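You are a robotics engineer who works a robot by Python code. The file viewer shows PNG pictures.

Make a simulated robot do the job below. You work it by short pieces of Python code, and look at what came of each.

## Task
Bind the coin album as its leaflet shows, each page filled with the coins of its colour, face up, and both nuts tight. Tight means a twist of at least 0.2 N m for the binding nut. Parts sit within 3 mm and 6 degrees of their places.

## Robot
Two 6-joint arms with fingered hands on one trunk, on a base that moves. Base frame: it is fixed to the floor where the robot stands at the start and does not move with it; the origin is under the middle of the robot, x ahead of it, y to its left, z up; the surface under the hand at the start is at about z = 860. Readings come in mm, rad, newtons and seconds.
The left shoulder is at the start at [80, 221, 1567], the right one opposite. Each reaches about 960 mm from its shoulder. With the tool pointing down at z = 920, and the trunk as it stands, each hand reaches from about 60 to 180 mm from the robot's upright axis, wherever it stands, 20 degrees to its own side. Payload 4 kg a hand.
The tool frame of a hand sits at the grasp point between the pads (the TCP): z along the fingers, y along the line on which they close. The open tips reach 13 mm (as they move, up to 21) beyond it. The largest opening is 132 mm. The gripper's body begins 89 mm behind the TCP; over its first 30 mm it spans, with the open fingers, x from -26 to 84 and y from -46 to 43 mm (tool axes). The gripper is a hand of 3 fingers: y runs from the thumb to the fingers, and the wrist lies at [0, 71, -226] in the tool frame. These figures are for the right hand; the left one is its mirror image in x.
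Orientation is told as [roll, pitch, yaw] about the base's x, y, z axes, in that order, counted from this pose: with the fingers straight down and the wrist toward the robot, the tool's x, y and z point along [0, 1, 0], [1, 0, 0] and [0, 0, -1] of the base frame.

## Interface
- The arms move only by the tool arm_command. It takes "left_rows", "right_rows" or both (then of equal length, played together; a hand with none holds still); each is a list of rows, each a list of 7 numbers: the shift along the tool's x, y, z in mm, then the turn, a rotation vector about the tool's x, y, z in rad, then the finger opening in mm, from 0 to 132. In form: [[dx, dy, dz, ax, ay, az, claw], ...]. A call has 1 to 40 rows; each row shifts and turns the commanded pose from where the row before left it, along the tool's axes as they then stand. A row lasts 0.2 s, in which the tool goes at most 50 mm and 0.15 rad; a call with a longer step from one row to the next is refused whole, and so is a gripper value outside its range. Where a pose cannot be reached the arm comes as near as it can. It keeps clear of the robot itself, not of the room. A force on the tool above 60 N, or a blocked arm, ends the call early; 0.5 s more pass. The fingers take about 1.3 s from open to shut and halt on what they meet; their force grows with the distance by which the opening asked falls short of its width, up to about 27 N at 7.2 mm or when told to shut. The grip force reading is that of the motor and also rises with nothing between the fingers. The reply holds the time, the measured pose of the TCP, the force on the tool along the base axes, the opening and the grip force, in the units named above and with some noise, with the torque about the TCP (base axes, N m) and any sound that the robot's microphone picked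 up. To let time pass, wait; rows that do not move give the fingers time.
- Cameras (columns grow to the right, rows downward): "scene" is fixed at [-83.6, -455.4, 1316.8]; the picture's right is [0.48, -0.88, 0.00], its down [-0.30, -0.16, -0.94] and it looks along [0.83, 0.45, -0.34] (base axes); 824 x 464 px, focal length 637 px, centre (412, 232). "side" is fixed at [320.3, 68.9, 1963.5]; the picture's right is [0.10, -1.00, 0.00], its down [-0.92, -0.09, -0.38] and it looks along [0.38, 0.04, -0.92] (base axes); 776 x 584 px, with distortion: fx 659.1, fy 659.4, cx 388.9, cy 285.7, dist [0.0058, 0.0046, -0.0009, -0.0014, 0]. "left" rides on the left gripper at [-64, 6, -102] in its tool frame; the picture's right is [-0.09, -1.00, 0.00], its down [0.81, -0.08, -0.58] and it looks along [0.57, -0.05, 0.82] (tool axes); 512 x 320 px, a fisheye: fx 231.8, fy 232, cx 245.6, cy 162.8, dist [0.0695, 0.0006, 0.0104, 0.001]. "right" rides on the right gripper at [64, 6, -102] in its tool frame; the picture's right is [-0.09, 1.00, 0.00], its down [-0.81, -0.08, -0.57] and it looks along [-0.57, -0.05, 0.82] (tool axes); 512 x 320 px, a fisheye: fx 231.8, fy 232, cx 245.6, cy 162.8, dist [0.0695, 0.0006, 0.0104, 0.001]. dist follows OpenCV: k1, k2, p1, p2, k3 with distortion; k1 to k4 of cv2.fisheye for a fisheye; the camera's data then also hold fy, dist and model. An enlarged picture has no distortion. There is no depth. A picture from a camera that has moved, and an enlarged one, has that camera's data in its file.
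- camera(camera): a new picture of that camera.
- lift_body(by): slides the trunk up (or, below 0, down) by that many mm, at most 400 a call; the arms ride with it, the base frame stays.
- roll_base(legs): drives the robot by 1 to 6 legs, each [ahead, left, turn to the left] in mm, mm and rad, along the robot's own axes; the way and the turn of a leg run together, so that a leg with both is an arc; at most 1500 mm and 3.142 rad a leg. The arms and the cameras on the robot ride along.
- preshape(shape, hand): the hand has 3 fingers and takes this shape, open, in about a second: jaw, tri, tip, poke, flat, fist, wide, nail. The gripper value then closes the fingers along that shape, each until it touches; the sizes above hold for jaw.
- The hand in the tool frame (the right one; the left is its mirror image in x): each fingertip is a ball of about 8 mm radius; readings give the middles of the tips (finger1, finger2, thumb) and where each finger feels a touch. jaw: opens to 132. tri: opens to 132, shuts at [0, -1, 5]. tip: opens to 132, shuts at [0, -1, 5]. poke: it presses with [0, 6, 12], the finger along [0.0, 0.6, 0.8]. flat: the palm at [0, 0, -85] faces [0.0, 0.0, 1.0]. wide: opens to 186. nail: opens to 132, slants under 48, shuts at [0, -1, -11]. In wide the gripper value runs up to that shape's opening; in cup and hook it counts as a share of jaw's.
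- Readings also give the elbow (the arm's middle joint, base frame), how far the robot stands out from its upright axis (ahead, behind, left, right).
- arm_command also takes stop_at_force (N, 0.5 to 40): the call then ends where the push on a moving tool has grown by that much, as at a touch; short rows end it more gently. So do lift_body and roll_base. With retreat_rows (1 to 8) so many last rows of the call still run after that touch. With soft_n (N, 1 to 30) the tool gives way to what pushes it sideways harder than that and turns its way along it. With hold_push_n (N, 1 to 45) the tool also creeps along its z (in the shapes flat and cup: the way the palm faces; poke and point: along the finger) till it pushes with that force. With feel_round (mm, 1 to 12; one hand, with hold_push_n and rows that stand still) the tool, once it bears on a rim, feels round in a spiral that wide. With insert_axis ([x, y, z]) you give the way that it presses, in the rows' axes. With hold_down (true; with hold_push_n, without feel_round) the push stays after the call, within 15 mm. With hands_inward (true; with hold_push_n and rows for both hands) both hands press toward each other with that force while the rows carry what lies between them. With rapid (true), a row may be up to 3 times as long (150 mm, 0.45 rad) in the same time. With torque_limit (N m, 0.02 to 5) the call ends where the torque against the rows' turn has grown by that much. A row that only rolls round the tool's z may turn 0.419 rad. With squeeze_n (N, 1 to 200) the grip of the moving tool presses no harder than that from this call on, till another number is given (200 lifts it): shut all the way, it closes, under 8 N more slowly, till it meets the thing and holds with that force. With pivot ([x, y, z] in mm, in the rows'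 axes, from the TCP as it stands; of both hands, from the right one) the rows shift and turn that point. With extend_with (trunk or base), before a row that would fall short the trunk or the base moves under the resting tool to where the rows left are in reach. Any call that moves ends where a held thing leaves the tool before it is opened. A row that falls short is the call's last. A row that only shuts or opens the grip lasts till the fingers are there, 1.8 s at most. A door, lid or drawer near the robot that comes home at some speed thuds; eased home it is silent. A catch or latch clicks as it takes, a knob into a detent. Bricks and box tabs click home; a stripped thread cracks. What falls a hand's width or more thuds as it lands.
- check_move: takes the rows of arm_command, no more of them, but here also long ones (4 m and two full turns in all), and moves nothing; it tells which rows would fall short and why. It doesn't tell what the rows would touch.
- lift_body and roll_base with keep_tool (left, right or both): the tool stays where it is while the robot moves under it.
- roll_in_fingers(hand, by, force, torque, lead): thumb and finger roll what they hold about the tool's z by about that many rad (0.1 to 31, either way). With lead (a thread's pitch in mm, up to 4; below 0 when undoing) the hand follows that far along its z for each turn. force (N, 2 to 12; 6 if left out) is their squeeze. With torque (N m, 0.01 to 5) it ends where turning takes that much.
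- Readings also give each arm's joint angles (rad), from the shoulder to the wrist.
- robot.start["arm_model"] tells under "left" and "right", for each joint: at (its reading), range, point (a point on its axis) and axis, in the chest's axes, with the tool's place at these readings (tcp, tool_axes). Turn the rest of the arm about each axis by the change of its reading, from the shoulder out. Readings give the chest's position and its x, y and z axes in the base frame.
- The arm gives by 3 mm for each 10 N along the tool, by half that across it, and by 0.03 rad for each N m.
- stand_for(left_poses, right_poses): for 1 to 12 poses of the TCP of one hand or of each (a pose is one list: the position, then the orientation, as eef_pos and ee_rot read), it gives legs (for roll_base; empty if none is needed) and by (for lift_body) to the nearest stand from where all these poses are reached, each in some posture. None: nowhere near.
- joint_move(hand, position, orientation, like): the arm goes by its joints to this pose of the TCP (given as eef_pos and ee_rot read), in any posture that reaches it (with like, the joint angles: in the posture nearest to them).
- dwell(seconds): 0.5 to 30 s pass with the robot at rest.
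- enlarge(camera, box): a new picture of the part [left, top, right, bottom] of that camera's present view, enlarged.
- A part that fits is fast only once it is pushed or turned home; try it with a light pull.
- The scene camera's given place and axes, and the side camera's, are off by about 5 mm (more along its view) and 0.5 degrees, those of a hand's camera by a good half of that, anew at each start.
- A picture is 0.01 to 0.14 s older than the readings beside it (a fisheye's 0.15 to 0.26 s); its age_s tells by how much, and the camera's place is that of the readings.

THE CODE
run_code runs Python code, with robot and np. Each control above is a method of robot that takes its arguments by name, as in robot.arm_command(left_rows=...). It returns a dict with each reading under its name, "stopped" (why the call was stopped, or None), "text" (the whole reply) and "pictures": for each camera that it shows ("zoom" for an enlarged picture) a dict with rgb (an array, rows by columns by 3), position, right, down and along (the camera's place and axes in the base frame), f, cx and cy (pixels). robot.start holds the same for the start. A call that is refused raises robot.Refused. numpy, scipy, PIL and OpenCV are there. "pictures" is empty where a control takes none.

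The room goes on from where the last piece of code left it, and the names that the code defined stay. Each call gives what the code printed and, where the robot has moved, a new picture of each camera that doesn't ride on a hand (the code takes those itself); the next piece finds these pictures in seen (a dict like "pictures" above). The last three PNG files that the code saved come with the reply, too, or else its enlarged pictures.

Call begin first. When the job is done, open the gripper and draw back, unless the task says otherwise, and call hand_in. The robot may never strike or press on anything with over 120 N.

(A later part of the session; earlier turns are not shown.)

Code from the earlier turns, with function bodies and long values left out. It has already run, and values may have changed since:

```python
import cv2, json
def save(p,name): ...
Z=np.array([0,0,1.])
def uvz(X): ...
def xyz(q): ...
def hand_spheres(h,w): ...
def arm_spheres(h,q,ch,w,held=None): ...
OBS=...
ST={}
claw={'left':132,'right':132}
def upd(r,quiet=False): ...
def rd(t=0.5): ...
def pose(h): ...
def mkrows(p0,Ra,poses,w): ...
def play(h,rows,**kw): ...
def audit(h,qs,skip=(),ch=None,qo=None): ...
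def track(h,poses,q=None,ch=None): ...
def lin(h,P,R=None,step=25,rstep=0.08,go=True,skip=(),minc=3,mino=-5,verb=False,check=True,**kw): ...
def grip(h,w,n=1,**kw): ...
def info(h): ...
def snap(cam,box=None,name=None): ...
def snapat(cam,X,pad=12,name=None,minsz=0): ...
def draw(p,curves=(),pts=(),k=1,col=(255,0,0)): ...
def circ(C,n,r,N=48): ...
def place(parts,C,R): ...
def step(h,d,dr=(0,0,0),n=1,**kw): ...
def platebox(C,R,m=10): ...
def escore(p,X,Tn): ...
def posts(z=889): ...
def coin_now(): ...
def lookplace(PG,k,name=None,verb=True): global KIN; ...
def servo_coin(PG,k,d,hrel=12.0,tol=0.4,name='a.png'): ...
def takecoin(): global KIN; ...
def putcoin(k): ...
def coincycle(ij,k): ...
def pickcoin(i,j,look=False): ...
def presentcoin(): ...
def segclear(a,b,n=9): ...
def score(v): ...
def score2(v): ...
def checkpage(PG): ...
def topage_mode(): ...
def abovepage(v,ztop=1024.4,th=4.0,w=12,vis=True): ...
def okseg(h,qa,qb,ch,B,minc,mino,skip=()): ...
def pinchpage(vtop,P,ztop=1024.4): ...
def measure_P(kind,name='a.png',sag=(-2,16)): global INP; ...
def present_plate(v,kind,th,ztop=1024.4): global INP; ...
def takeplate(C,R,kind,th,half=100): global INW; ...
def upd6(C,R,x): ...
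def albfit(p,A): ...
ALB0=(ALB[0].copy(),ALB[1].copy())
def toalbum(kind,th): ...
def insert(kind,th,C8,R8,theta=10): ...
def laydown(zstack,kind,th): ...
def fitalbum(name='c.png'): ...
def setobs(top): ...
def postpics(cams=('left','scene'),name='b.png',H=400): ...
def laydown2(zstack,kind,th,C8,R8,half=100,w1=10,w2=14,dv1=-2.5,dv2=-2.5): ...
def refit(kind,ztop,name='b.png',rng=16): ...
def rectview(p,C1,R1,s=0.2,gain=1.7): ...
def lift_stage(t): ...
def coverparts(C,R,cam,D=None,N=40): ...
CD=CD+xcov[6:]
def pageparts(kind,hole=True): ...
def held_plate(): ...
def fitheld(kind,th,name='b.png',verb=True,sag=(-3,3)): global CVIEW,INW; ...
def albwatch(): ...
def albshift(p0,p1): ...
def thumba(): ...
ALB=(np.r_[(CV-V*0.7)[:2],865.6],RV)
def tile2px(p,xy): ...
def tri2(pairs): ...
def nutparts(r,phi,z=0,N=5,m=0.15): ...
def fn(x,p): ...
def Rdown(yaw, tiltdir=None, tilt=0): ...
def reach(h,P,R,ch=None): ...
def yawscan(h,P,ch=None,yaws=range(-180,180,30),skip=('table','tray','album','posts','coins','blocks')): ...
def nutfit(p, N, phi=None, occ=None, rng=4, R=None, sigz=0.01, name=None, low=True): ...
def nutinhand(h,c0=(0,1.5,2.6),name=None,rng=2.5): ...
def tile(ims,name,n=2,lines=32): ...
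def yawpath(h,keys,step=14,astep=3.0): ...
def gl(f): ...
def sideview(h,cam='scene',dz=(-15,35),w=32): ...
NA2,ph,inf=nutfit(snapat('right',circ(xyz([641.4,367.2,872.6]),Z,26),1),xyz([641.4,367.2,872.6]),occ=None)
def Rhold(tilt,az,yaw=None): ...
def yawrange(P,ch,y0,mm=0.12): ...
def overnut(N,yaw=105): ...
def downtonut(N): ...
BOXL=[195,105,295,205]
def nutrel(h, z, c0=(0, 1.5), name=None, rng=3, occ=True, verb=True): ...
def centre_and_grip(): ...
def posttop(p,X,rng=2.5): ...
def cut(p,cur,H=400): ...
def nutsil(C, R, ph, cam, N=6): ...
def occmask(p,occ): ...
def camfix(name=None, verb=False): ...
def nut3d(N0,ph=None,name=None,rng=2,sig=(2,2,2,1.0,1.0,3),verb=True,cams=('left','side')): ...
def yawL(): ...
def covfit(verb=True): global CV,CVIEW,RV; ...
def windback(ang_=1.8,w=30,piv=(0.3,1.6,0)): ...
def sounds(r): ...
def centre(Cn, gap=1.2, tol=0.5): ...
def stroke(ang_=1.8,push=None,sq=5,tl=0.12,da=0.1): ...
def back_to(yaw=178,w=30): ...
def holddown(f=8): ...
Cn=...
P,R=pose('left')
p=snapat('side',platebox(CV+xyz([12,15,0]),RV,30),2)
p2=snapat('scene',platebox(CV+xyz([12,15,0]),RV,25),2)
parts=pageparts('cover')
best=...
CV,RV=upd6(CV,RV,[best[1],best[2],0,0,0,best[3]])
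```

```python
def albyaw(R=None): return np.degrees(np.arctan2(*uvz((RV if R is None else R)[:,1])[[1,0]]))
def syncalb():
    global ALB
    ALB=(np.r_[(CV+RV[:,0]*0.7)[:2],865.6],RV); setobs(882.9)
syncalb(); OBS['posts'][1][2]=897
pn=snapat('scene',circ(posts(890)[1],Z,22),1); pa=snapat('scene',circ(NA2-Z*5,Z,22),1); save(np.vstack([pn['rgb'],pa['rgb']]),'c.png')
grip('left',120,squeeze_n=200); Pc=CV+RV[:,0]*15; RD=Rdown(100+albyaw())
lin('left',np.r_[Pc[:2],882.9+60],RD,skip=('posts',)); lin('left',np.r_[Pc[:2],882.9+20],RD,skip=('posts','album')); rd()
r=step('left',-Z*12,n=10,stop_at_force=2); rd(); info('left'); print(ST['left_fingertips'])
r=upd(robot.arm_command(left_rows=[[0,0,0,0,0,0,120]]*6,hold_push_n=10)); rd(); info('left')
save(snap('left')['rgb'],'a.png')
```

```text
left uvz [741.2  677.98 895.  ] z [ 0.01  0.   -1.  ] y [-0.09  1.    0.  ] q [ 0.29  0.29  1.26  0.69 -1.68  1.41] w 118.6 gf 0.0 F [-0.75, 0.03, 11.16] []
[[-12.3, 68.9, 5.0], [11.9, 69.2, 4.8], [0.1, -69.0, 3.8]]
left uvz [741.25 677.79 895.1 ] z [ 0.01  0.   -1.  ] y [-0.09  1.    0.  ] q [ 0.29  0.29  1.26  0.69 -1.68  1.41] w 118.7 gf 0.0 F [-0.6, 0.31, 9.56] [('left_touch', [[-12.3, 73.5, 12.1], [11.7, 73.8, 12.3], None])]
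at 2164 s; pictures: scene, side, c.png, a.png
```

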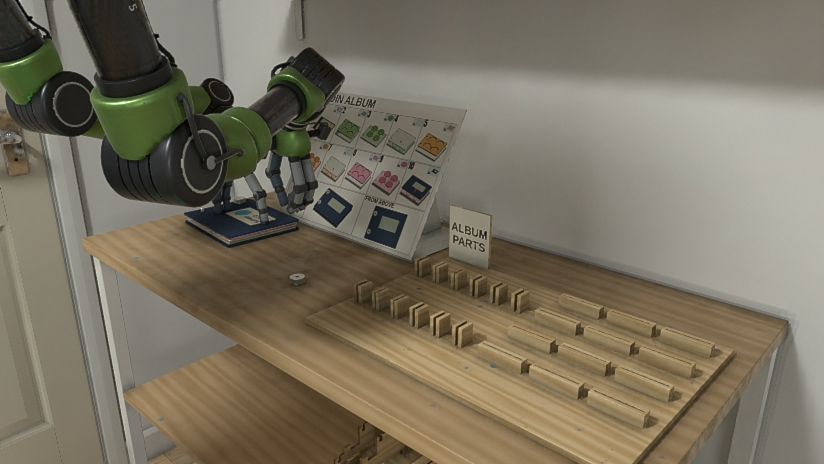

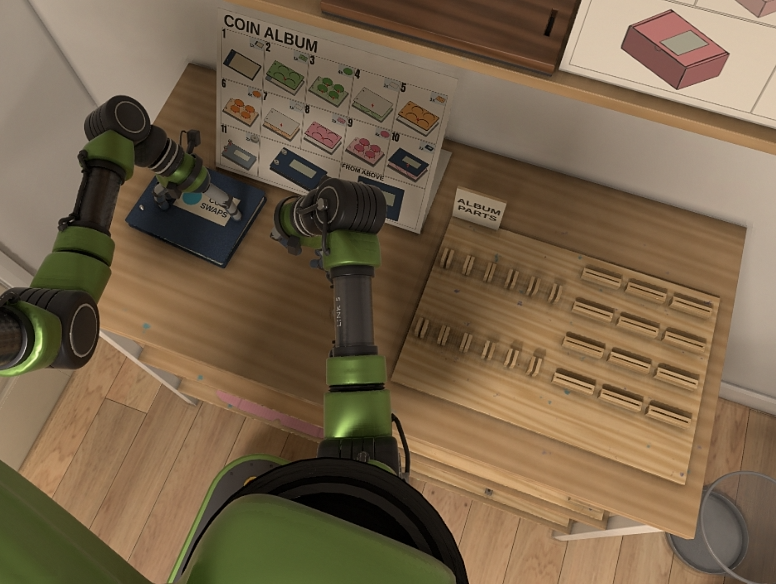

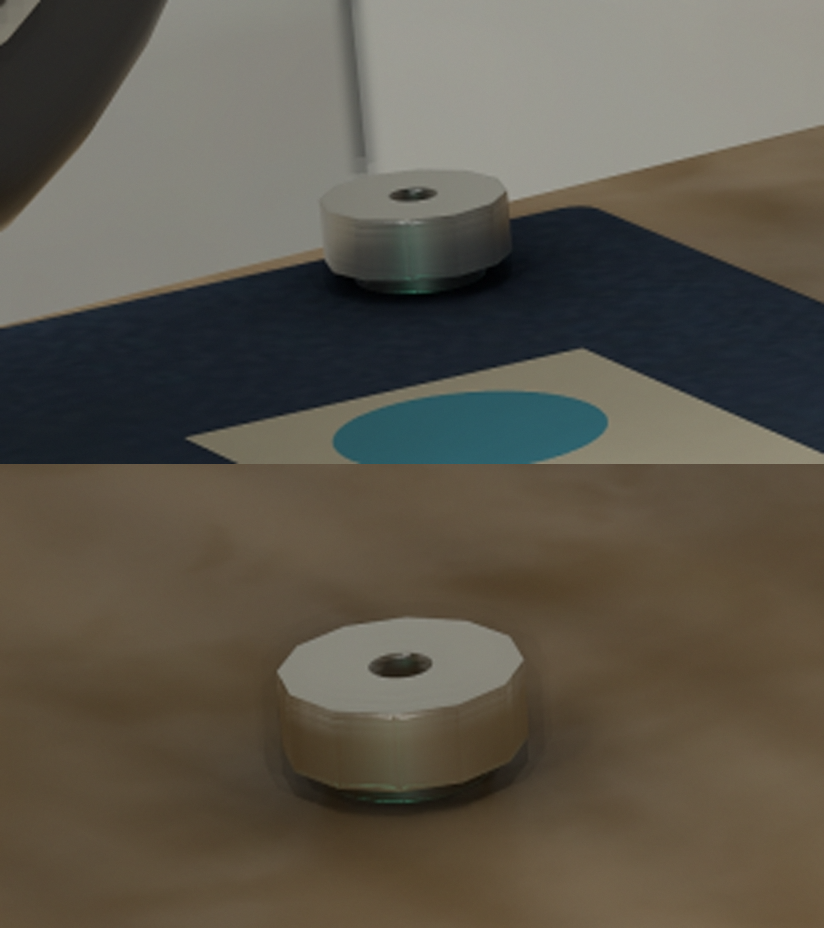

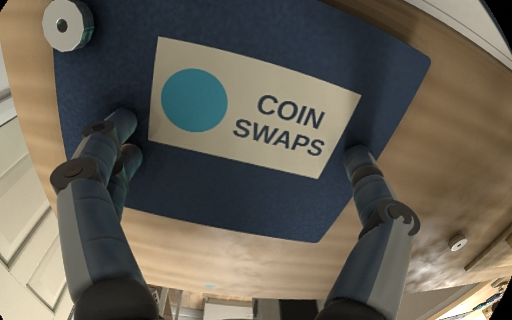

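```python
import inspect
rd(); info('left'); info('right')
print(ST['left_mean force'],ST.get('left_touch'))
covfit()
print(uvz(ALB0[0]), albyaw(ALB0[1]))
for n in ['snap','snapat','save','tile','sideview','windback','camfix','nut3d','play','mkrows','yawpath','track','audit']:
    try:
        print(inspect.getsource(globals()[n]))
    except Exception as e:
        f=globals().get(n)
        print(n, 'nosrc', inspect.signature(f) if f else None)
from PIL import Image
Image.fromarray(robot.camera(camera='side')['pictures']['side']['rgb']).save('a.png')
Image.fromarray(robot.camera(camera='scene')['pictures']['scene']['rgb']).save('b.png')
```

```text
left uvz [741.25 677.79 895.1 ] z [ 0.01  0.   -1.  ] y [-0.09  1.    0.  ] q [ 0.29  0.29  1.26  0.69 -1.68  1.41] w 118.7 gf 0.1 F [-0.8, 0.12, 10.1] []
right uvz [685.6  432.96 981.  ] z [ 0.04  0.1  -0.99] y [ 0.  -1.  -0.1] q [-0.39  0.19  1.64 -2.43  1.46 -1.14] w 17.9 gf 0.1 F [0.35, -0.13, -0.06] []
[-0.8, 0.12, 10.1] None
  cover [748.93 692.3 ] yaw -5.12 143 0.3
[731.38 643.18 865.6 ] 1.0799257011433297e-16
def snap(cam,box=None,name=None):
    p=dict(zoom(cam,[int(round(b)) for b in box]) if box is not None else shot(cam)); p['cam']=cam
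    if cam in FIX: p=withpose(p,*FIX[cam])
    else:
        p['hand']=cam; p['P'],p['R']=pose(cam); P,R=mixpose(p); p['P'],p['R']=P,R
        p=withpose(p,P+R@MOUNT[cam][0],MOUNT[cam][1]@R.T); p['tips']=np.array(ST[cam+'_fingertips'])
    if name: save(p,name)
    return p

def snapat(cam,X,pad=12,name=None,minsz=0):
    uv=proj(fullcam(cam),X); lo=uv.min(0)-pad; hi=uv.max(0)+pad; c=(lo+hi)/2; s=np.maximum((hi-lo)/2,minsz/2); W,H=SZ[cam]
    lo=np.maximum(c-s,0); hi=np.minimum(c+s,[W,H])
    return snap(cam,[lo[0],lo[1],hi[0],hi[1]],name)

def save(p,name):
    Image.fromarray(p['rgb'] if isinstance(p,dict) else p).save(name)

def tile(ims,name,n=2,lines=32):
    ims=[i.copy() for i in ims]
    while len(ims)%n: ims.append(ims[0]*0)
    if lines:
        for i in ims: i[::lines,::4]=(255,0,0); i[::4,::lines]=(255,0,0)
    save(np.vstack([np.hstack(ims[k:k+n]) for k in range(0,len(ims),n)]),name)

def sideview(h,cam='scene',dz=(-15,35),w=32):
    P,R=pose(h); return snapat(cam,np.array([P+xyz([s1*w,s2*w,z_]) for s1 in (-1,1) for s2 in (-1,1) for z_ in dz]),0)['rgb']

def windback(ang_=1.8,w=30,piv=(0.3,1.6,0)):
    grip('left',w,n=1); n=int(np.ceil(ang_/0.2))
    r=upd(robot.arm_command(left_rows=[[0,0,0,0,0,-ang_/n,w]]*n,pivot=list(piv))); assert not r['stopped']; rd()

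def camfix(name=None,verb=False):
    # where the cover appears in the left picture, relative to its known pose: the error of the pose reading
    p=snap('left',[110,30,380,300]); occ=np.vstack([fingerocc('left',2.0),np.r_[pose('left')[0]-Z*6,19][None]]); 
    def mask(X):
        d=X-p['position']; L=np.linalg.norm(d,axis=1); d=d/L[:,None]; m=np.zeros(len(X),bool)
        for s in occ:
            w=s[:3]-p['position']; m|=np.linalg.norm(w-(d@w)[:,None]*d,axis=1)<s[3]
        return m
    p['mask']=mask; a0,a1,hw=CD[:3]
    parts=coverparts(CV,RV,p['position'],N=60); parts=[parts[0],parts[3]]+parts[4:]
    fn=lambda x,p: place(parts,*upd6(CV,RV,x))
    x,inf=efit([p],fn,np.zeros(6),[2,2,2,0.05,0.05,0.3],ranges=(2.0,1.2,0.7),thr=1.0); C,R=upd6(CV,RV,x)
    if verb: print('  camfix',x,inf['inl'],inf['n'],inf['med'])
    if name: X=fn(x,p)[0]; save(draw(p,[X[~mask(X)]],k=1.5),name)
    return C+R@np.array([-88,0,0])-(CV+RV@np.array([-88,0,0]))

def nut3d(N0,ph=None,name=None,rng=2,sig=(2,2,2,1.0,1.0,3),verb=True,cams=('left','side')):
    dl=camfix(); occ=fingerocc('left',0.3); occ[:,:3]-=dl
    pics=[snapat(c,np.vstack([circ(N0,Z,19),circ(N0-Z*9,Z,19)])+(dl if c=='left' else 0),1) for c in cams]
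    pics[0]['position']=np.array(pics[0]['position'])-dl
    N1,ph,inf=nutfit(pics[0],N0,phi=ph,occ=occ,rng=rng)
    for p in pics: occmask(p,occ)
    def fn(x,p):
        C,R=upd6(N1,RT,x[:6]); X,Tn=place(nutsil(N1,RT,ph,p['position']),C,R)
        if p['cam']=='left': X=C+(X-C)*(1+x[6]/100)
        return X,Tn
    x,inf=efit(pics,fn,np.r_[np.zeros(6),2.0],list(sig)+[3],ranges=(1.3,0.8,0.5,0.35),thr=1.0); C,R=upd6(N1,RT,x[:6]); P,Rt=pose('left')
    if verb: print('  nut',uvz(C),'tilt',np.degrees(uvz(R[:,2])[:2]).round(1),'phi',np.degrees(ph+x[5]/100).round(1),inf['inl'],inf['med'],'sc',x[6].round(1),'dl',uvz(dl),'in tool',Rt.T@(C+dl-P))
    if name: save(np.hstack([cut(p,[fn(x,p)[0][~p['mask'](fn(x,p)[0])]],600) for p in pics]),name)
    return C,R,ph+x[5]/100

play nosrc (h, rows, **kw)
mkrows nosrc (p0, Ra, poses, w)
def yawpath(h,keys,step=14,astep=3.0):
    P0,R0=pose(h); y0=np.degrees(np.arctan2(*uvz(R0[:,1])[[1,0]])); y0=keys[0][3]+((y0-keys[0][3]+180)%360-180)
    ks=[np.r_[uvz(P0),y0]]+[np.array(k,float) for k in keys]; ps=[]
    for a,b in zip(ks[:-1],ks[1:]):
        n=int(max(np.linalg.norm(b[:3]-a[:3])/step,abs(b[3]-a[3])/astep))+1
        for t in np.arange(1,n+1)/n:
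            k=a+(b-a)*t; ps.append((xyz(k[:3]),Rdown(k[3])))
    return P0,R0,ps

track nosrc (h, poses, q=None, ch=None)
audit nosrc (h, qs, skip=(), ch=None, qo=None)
at 2168 s; pictures: scene, side, a.png, b.png
```

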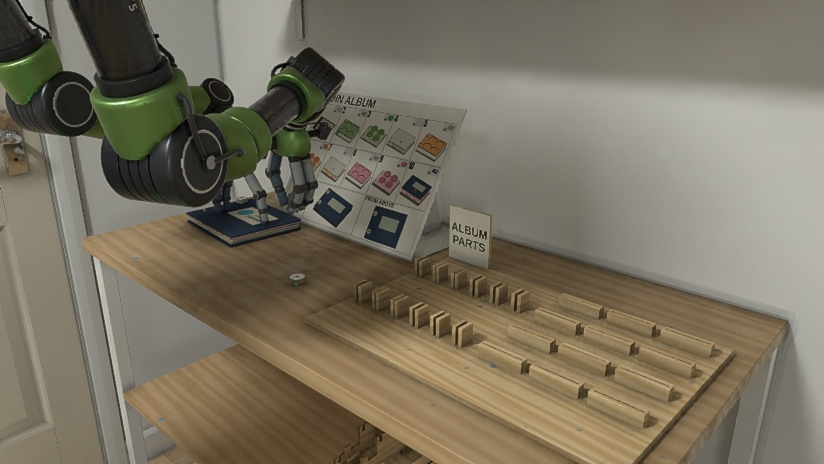

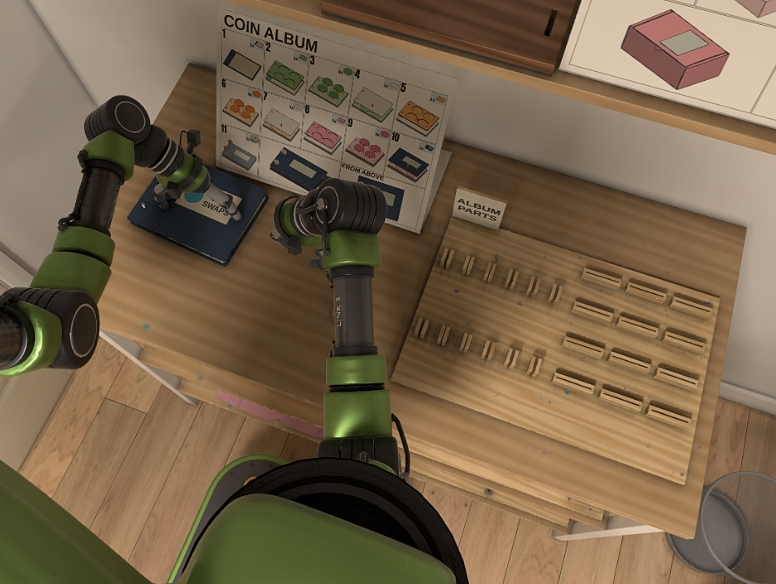

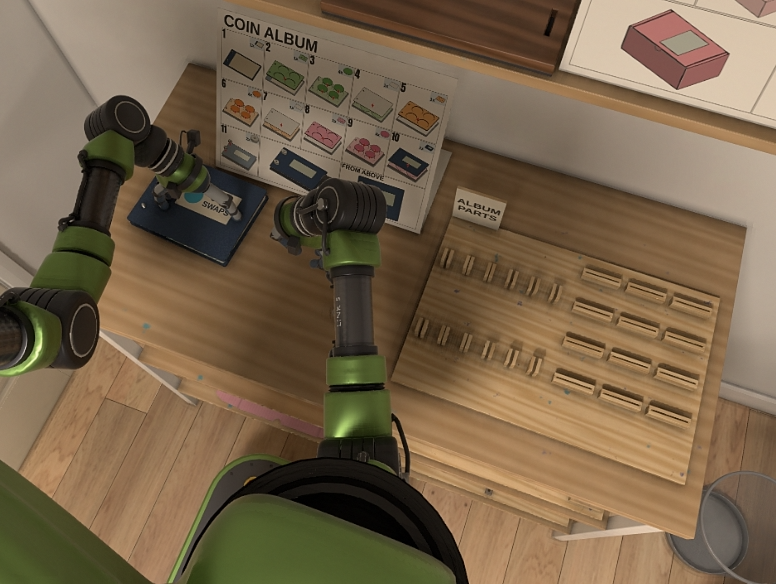

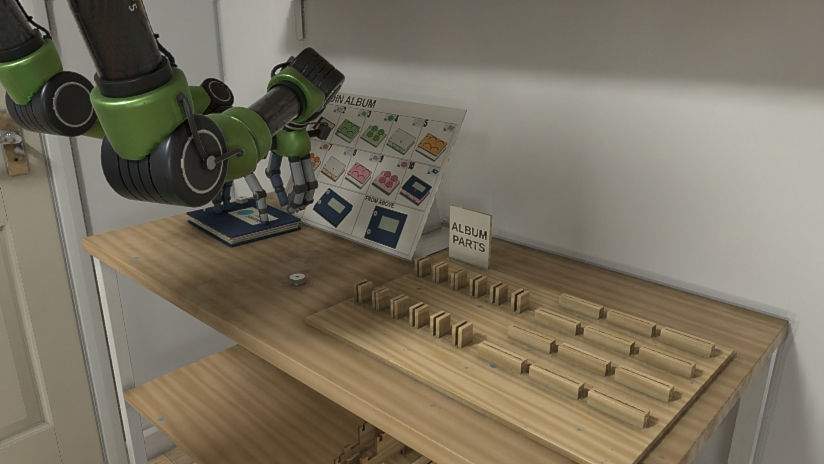

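```python
p=snapat('side',platebox(CV,RV,15),2)
X,Tn=place(pageparts('cover'),CV,RV)
save(draw(p,[X],k=1.0),'a.png')
p=snapat('scene',platebox(CV,RV,15),2)
save(draw(p,[X],k=1.0),'b.png')
print(ST['left_fingertips'], uvz(ST['left_fingertips']))
```

```text
[[-12.3, 68.9, 5.0], [11.9, 69.2, 4.8], [0.1, -69.0, 3.8]] [[-28.94  63.73   5.  ]
 [ -5.56  70.     4.8 ]
 [ 17.14 -66.84   3.8 ]]
at 2171 s; pictures: a.png, b.png
```

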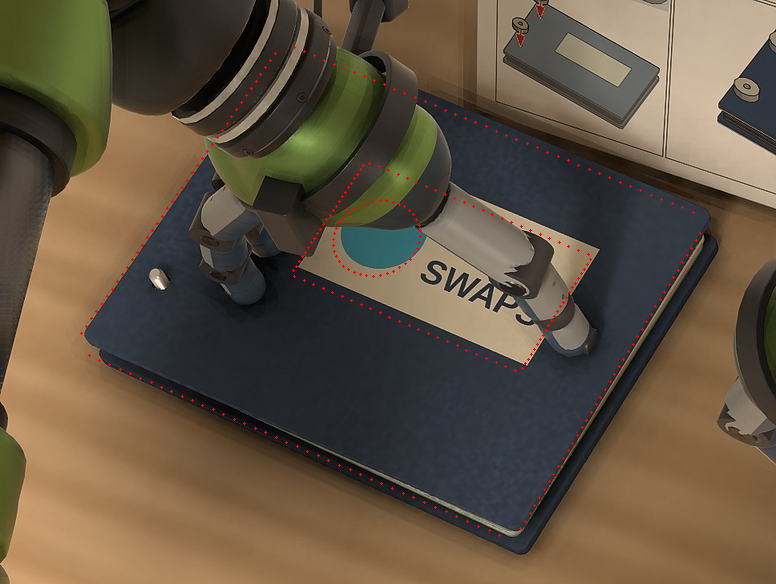

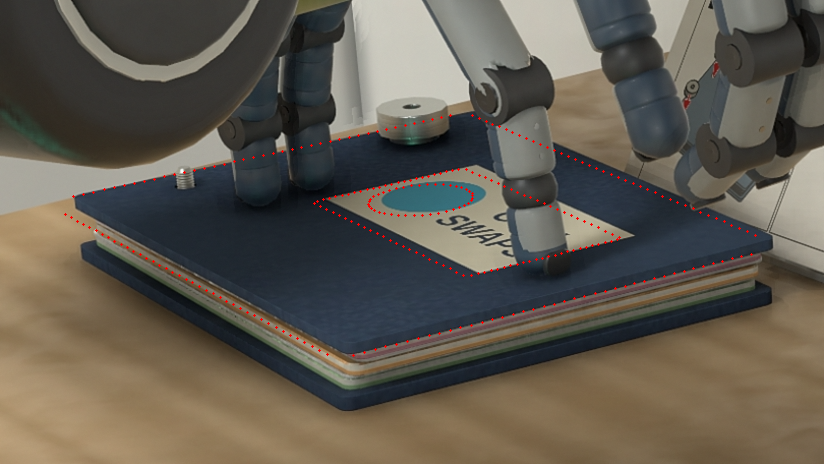

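```python
for i in range(3): covfit()
p=snapat('side',platebox(CV,RV,15),2)
X,Tn=place(pageparts('cover'),CV,RV)
save(draw(p,[X],k=1.0),'a.png')
p=snapat('scene',platebox(CV,RV,15),2)
save(draw(p,[X],k=1.0),'b.png')
print(uvz(CV))
```

```text
cover [756.48 689.58] yaw -5.53 147 0.3
  cover [757.25 689.31] yaw -5.56 145 0.3
  cover [757.86 689.07] yaw -5.6 146 0.28
[757.86 689.07 882.92]
at 2175 s; pictures: a.png, b.png
```

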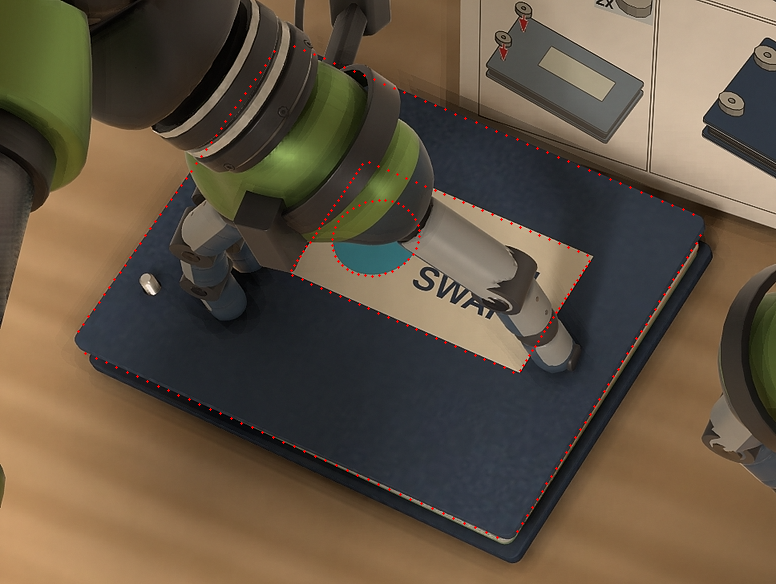

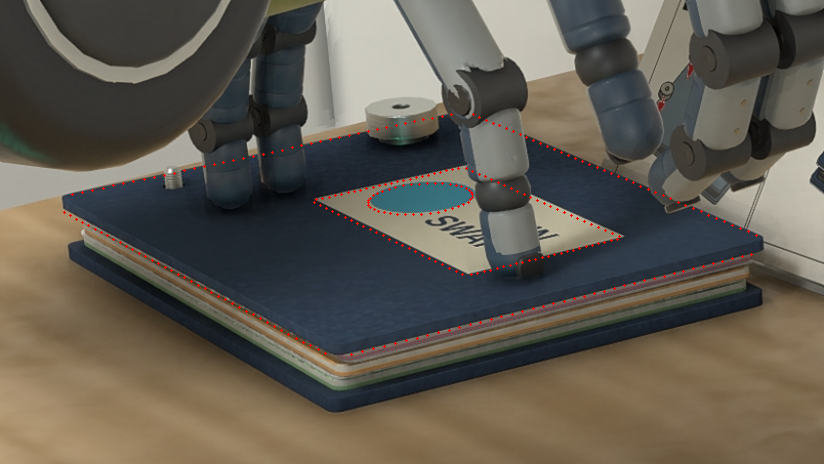

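```python
P,R=pose('left')
d=R.T@xyz([-24,-30,0]); d[2]=0
r=upd(robot.arm_command(left_rows=[[*map(float,d/8),0,0,0,120]]*8,hold_push_n=8))
print(r['stopped'],ST['left_force'] if 'left_force' in ST else '', sounds(r))
r=upd(robot.arm_command(left_rows=[[0,0,-8,0,0,0,120]]*3))
rd(); info('left')
CV=CV+xyz([-20,-25,0])
p=snapat('side',platebox(CV,RV,35),2)
X,Tn=place(pageparts('cover'),CV,RV)
save(draw(p,[X],k=1.0),'a.png')
```

```text
None  ["left joints allow a turn about the tool's z of: [0.698, -1.396]"]
left uvz [715.46 647.79 915.7 ] z [ 0.  0. -1.] y [-0.09  1.    0.  ] q [ 0.24  0.2   1.46  0.7  -1.72  1.51] w 119.7 gf 0.0 F [-0.41, -0.2, -0.33] []
at 2182 s; pictures: scene, side, a.png
```

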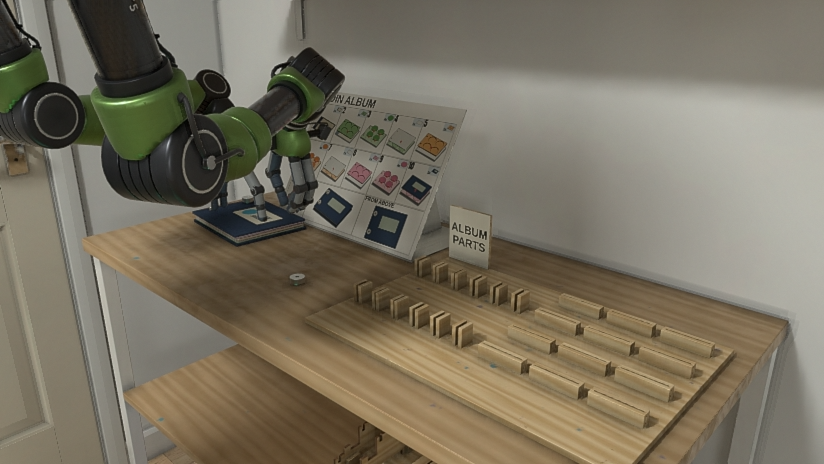

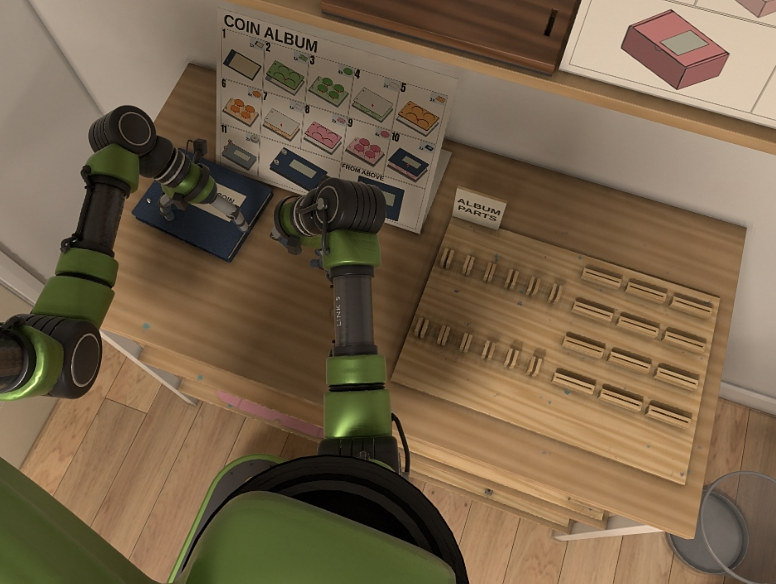

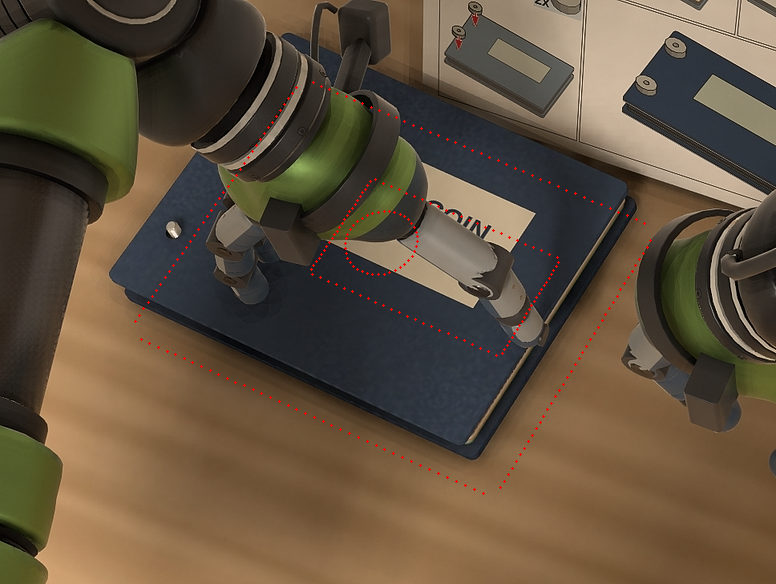

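```python
CV=xyz([764,686,882.92]); 
covfit(); t0=ST.get('time'); covfit()
c1=uvz(CV).copy(); 
covfit(); print(uvz(CV)-c1)
p=snapat('side',platebox(CV,RV,25),2)
X,Tn=place(pageparts('cover'),CV,RV)
save(draw(p,[X],k=1.0),'a.png')
p=snapat('scene',platebox(CV,RV,15),2)
save(draw(p,[X],k=1.0),'b.png')
```

```text
cover [759.15 687.42] yaw -6.77 120 0.23
  cover [758.88 685.44] yaw -6.77 111 0.21
  cover [759.12 687.39] yaw -6.77 120 0.19
[0.24 1.95 0.  ]
at 2182 s; pictures: a.png, b.png
```

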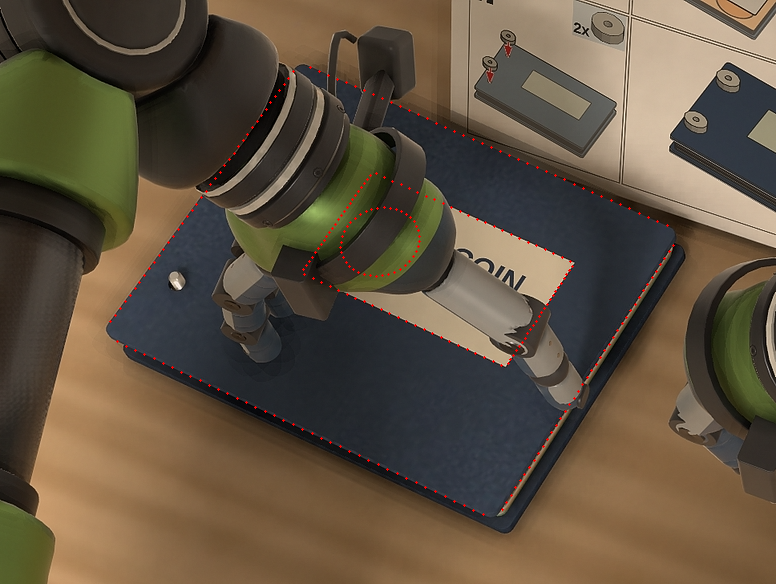

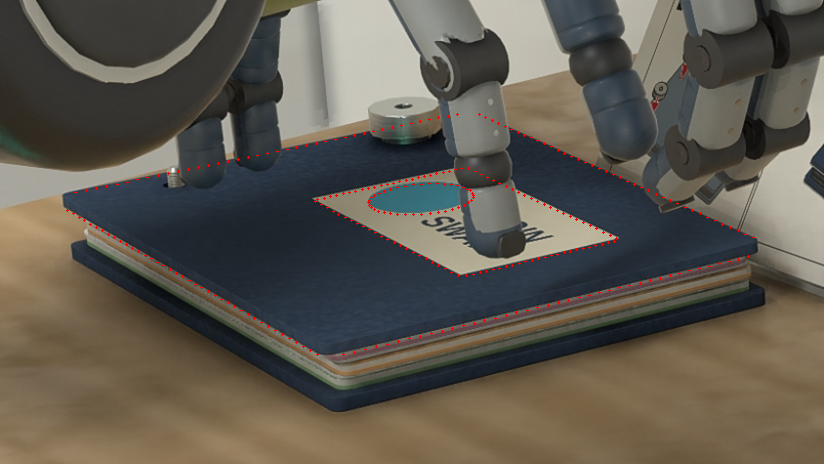

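```python
covfit(); syncalb()
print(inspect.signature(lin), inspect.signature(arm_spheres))
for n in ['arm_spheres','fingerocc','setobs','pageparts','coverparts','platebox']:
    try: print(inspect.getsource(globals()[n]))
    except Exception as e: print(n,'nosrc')
print(OBS.keys())
print(CD)
Pa,Ra,ps=yawpath('left',[(715,660,960,95),(735,745,975,173)])
out=track('left',ps); print(type(out), len(out))
```

```text
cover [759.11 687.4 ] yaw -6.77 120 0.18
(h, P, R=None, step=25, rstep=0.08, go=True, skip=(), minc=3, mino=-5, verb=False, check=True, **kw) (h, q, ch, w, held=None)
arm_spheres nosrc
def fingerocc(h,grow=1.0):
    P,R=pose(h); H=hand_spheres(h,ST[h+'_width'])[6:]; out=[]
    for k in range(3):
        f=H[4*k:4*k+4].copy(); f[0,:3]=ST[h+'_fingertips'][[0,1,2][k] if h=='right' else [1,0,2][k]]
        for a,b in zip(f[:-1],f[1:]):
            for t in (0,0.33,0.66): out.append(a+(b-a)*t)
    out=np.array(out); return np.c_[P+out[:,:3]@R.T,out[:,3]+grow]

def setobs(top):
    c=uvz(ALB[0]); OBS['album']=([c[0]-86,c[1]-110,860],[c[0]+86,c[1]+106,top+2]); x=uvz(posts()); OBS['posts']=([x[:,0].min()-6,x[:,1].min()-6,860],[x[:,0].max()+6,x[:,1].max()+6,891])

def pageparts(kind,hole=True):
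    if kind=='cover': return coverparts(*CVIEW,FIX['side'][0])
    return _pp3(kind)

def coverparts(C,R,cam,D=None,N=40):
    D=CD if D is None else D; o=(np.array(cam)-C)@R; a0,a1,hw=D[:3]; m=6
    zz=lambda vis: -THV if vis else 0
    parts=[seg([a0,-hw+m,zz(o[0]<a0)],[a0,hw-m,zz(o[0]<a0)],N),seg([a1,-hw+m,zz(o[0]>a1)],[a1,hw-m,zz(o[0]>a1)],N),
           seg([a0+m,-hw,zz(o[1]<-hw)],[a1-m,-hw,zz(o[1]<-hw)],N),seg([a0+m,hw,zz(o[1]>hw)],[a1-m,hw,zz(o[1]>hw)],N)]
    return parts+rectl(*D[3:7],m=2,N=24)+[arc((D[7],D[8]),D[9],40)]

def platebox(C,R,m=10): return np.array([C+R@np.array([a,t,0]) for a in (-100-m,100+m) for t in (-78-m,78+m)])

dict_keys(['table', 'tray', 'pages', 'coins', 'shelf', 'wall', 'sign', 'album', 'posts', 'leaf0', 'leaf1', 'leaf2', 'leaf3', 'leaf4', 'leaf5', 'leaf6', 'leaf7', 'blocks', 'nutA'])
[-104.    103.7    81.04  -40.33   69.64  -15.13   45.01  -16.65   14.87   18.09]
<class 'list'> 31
at 2182 s; pictures: 2465_zoom.png
```

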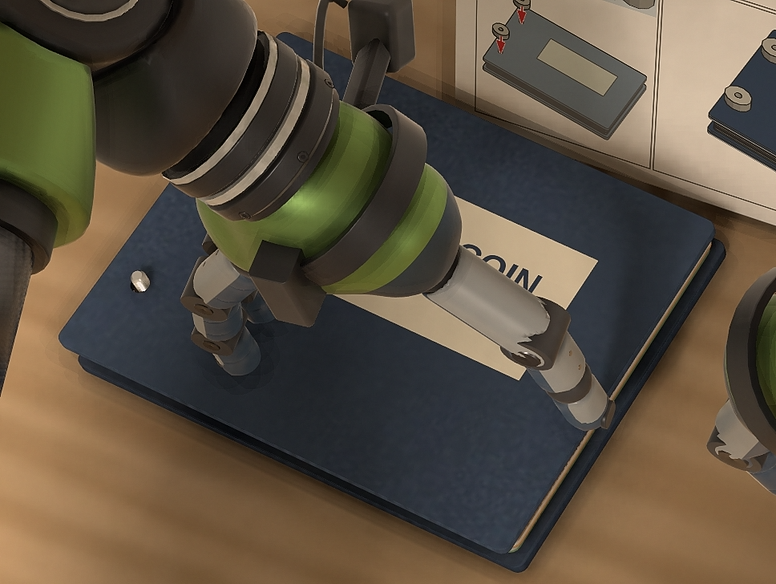

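```python
for k in OBS:
    if k.startswith('leaf') or k in('album','posts','wall','shelf','table'): print(k,OBS[k])
print(out[0]); print(out[-1])
import dis
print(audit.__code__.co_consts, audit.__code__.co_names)
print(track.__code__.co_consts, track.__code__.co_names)
print(hand_spheres('left',120))
print(claw)
```

```text
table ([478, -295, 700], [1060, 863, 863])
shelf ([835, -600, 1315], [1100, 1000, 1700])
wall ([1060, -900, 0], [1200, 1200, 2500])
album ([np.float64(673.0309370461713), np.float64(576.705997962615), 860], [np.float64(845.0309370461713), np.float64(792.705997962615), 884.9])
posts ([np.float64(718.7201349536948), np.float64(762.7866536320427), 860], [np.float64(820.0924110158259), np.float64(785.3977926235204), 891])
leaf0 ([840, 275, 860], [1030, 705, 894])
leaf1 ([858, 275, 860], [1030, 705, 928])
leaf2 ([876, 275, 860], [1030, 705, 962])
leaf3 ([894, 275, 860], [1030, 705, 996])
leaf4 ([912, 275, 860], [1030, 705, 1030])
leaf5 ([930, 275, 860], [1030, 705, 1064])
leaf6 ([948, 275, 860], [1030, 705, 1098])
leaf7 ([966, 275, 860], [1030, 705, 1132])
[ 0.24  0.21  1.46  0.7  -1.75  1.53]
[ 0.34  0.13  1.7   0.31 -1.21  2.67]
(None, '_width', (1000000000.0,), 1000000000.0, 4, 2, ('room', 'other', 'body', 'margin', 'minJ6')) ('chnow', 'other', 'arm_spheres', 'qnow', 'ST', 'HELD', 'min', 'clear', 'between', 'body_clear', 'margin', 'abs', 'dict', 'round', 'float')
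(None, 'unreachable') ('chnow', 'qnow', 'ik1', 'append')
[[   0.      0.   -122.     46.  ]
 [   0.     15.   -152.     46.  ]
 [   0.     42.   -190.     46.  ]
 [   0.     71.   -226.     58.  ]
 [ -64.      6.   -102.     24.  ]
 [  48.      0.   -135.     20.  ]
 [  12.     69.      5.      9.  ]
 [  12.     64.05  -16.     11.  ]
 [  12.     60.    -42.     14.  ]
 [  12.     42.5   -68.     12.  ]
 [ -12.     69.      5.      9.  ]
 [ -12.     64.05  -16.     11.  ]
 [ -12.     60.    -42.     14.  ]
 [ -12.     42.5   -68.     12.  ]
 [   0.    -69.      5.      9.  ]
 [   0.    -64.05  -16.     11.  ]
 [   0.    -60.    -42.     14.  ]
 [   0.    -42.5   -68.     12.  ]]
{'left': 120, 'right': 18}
at 2182 s; pictures: none, as the robot has not moved
```

```python
G=uvz(CV+RV@np.array([-72,0,0])); yw=180+albyaw(); print(G,yw)
Pa,Ra,ps=yawpath('left',[(715,660,950,95),(G[0],G[1],955,yw)])
qs=track('left',ps); print(audit('left',qs))
r=play('left',mkrows(Pa,Ra,ps,120)); rd(); info('left')
r=upd(robot.preshape(shape='wide',hand='left')); print(r['text'][:900])
rd(); print(ST['left_fingertips'],ST['left_width'])
claw['left']=186
save(sideview('left','scene',dz=(-90,100),w=100),'a.png'); save(snap('left'),'b.png')
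```

```text
[767.6  758.9  882.93] 173.2289898335303
{'room': (28.2, 'album', 14), 'other': (114.9, (16, 16)), 'body': 129.8, 'margin': 0.2, 'minJ6': 1.13}
left uvz [769.16 759.82 956.9 ] z [ 0. -0. -1.] y [-0.99  0.12 -0.  ] q [ 0.35  0.21  1.56  0.33 -1.14  2.63] w 119.7 gf 0.0 F [0.27, -0.21, 0.21] []
t: 2189.5
left_eef_pos: [932.9, 546.3, 956.9]
left_ee_rot: [0.001, 0.005, 2.77]
left_contact_force: [0.4, 0.0, 1.1]
left_wrist_torque: [-0.03, -0.02, -0.03]
left_width: 185.9
left_gripper_force: 0.0
left_shape: wide
left_fingertips: [[-11.9, 102.3, -12.0], [12.0, 101.8, -11.9], [-0.6, -102.0, -14.7]]
left_joint angles: [0.349, 0.211, 0.0, 1.559, 0.328, -1.141, 2.634]
left_elbow: [521.3, 540.3, 1149.8]
right_eef_pos: [771.7, 252.2, 982.5]
right_ee_rot: [0.037, 0.097, -1.819]
right_contact_force: [0.5, 0.1, 0.5]
right_wrist_torque: [-0.02, 0.0, 0.02]
right_width: 17.9
right_gripper_force: 0.1
right_shape: tip
right_fingertips: [[11.9, 17.1, 5.0], [-12.1, 17.2, 5.4], [-0.4, -17.6, 3.4]]
right_joint angles: [-0.394, 0.187, 0.0, 1.644, -2.429, 1.461, -1.138]
right_elbow: [403.1, 113.6, 1148.6]
trunk travel left (down, up): [-764.0, 76.0]
robot x, y, heading: [272.5, 332.0, -0.249]
stands out:
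[[-11.9, 102.3, -12.0], [11.2, 102.0, -13.0], [-0.4, -102.7, -15.9]] 186.0
at 2190 s; pictures: scene, side, a.png, b.png
```

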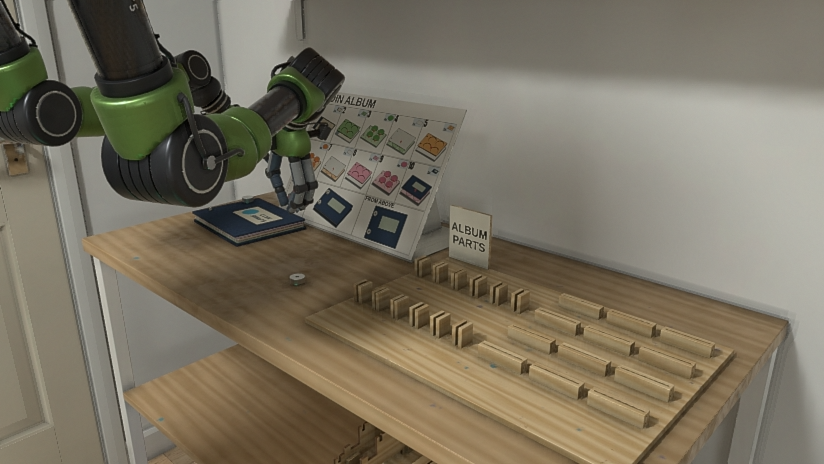

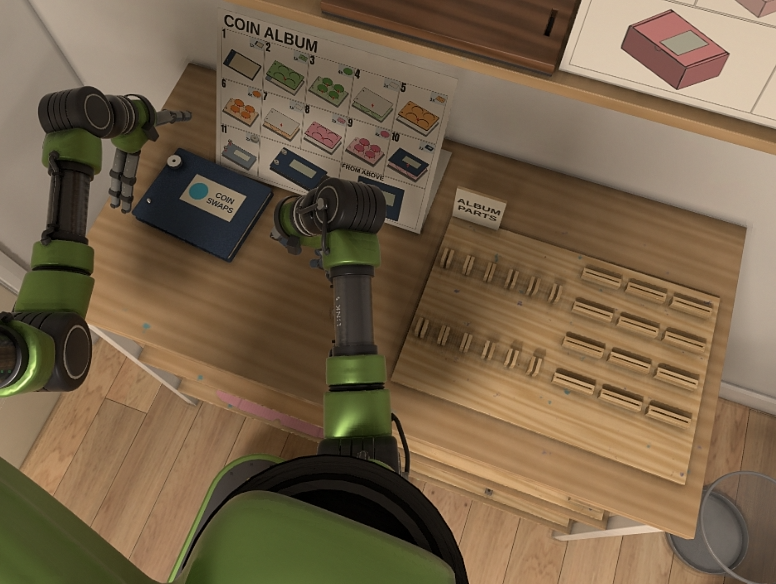

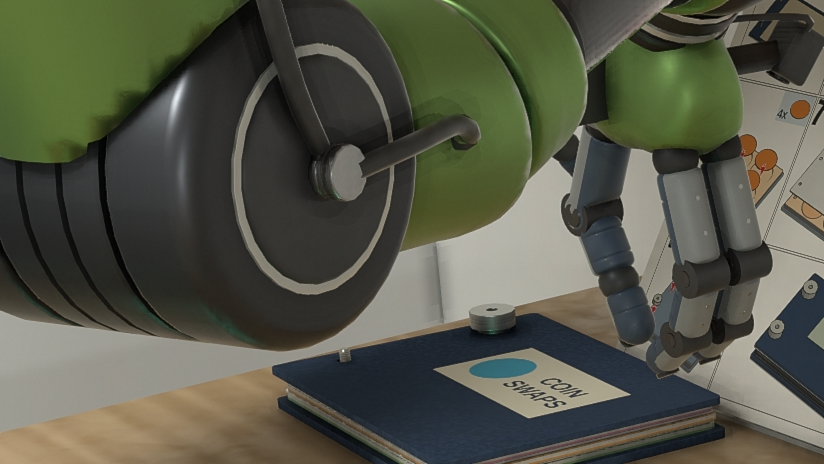

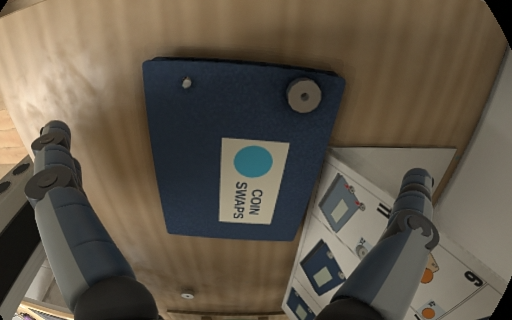

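```python
def wgrip(h,w,n=1,**kw):
    claw[h]=w
    r=upd(robot.arm_command(**{h+'_rows':[[0,0,0,0,0,0,w]]*n},**kw)); return r
for w in (172,162,150):
    wgrip('left',w,2); rd(); print(w,ST['left_fingertips'],ST['left_width'])
wgrip('left',162,2); rd()
save(snap('left',[240,60,400,260]),'a.png')
P,R=pose('left')
save(snapat('side',np.array([P+R@np.array([x,y,z]) for x in(-30,30) for y in (-110,110) for z in (-90,10)]),5),'b.png')
save(snap('right'),'c.png')
```

```text
172 [[-11.9, 94.9, -7.8], [12.4, 93.9, -8.0], [0.1, -95.1, -8.7]] 172.0
162 [[-11.9, 88.6, -4.4], [12.3, 88.8, -3.9], [-0.4, -90.4, -4.7]] 160.9
150 [[-12.2, 83.4, 0.2], [12.5, 82.2, 0.1], [-0.2, -84.2, -1.4]] 149.5
at 2197 s; pictures: scene, side, a.png, b.png, c.png
```

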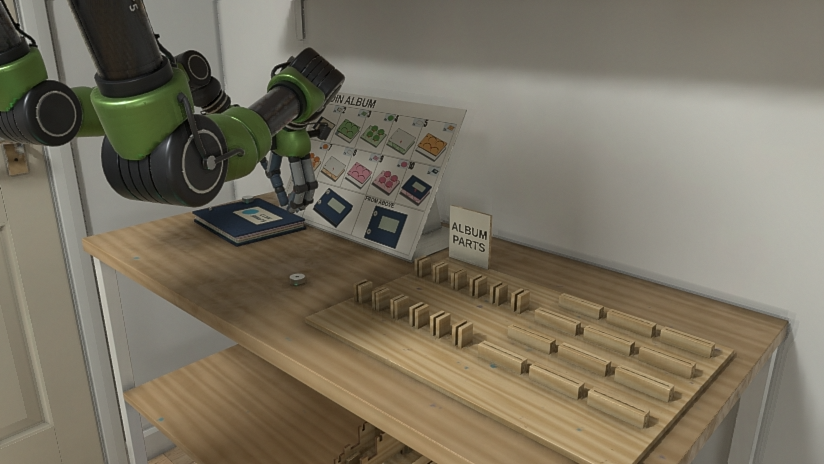

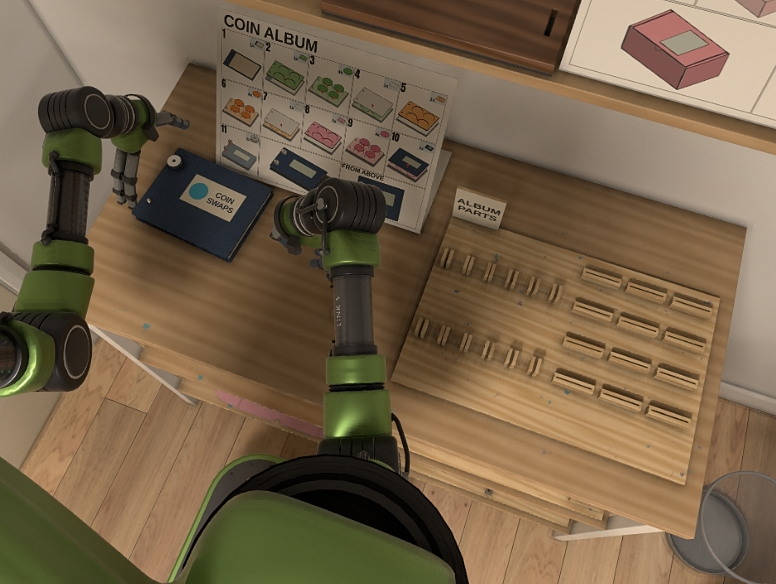

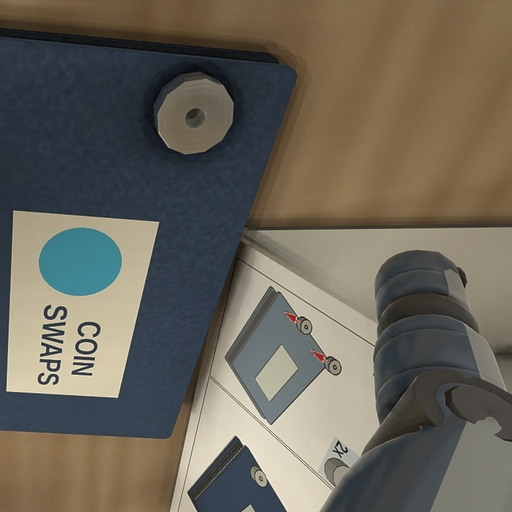

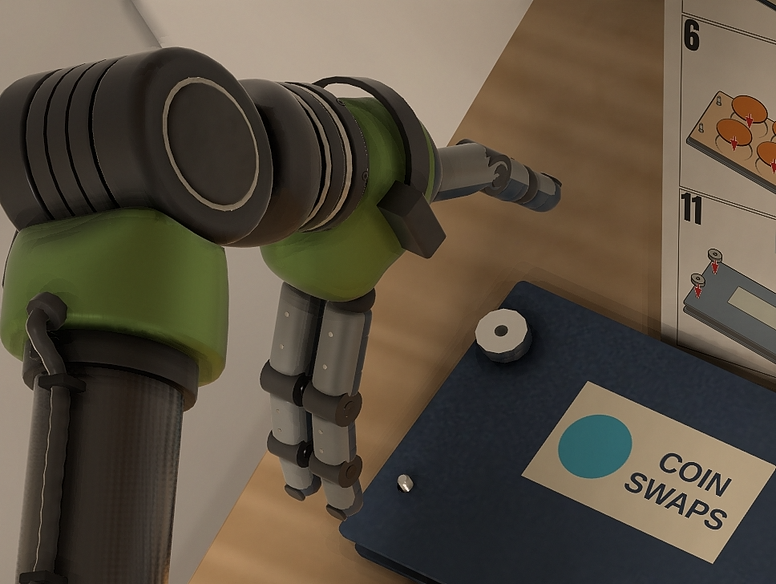

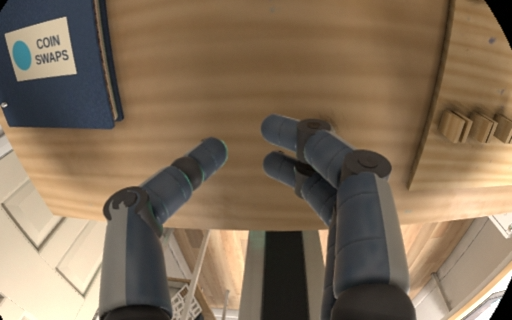

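```python
wgrip('left',182,2); rd()
P,R=pose('left'); tgt=xyz([G[0],G[1],895]); 
r=step('left',tgt-P,n=5,stop_at_force=4); rd(); info('left'); print(r['stopped'])
P,R=pose('left'); tgt=xyz([G[0],G[1],874.5]); 
r=step('left',tgt-P,n=5,stop_at_force=3); rd(); info('left'); print(r['stopped'])
P,R=pose('left')
save(snapat('side',np.array([P+R@np.array([x,y,z]) for x in(-30,60) for y in (-110,110) for z in (-60,10)]),5),'b.png')
save(snap('left'),'a.png')
```

```text
left uvz [768.32 757.44 893.7 ] z [ 0. -0. -1.] y [-0.99  0.12 -0.  ] q [ 0.35  0.21  1.38  0.36 -0.97  2.56] w 183.0 gf 0.0 F [-0.49, -0.52, -0.03] []
None
left uvz [767.02 759.69 875.3 ] z [ 0. -0. -1.] y [-0.99  0.12 -0.  ] q [ 0.35  0.21  1.32  0.38 -0.92  2.53] w 183.0 gf 0.1 F [-0.17, -0.15, -0.12] []
None
at 2203 s; pictures: scene, side, b.png, a.png
```

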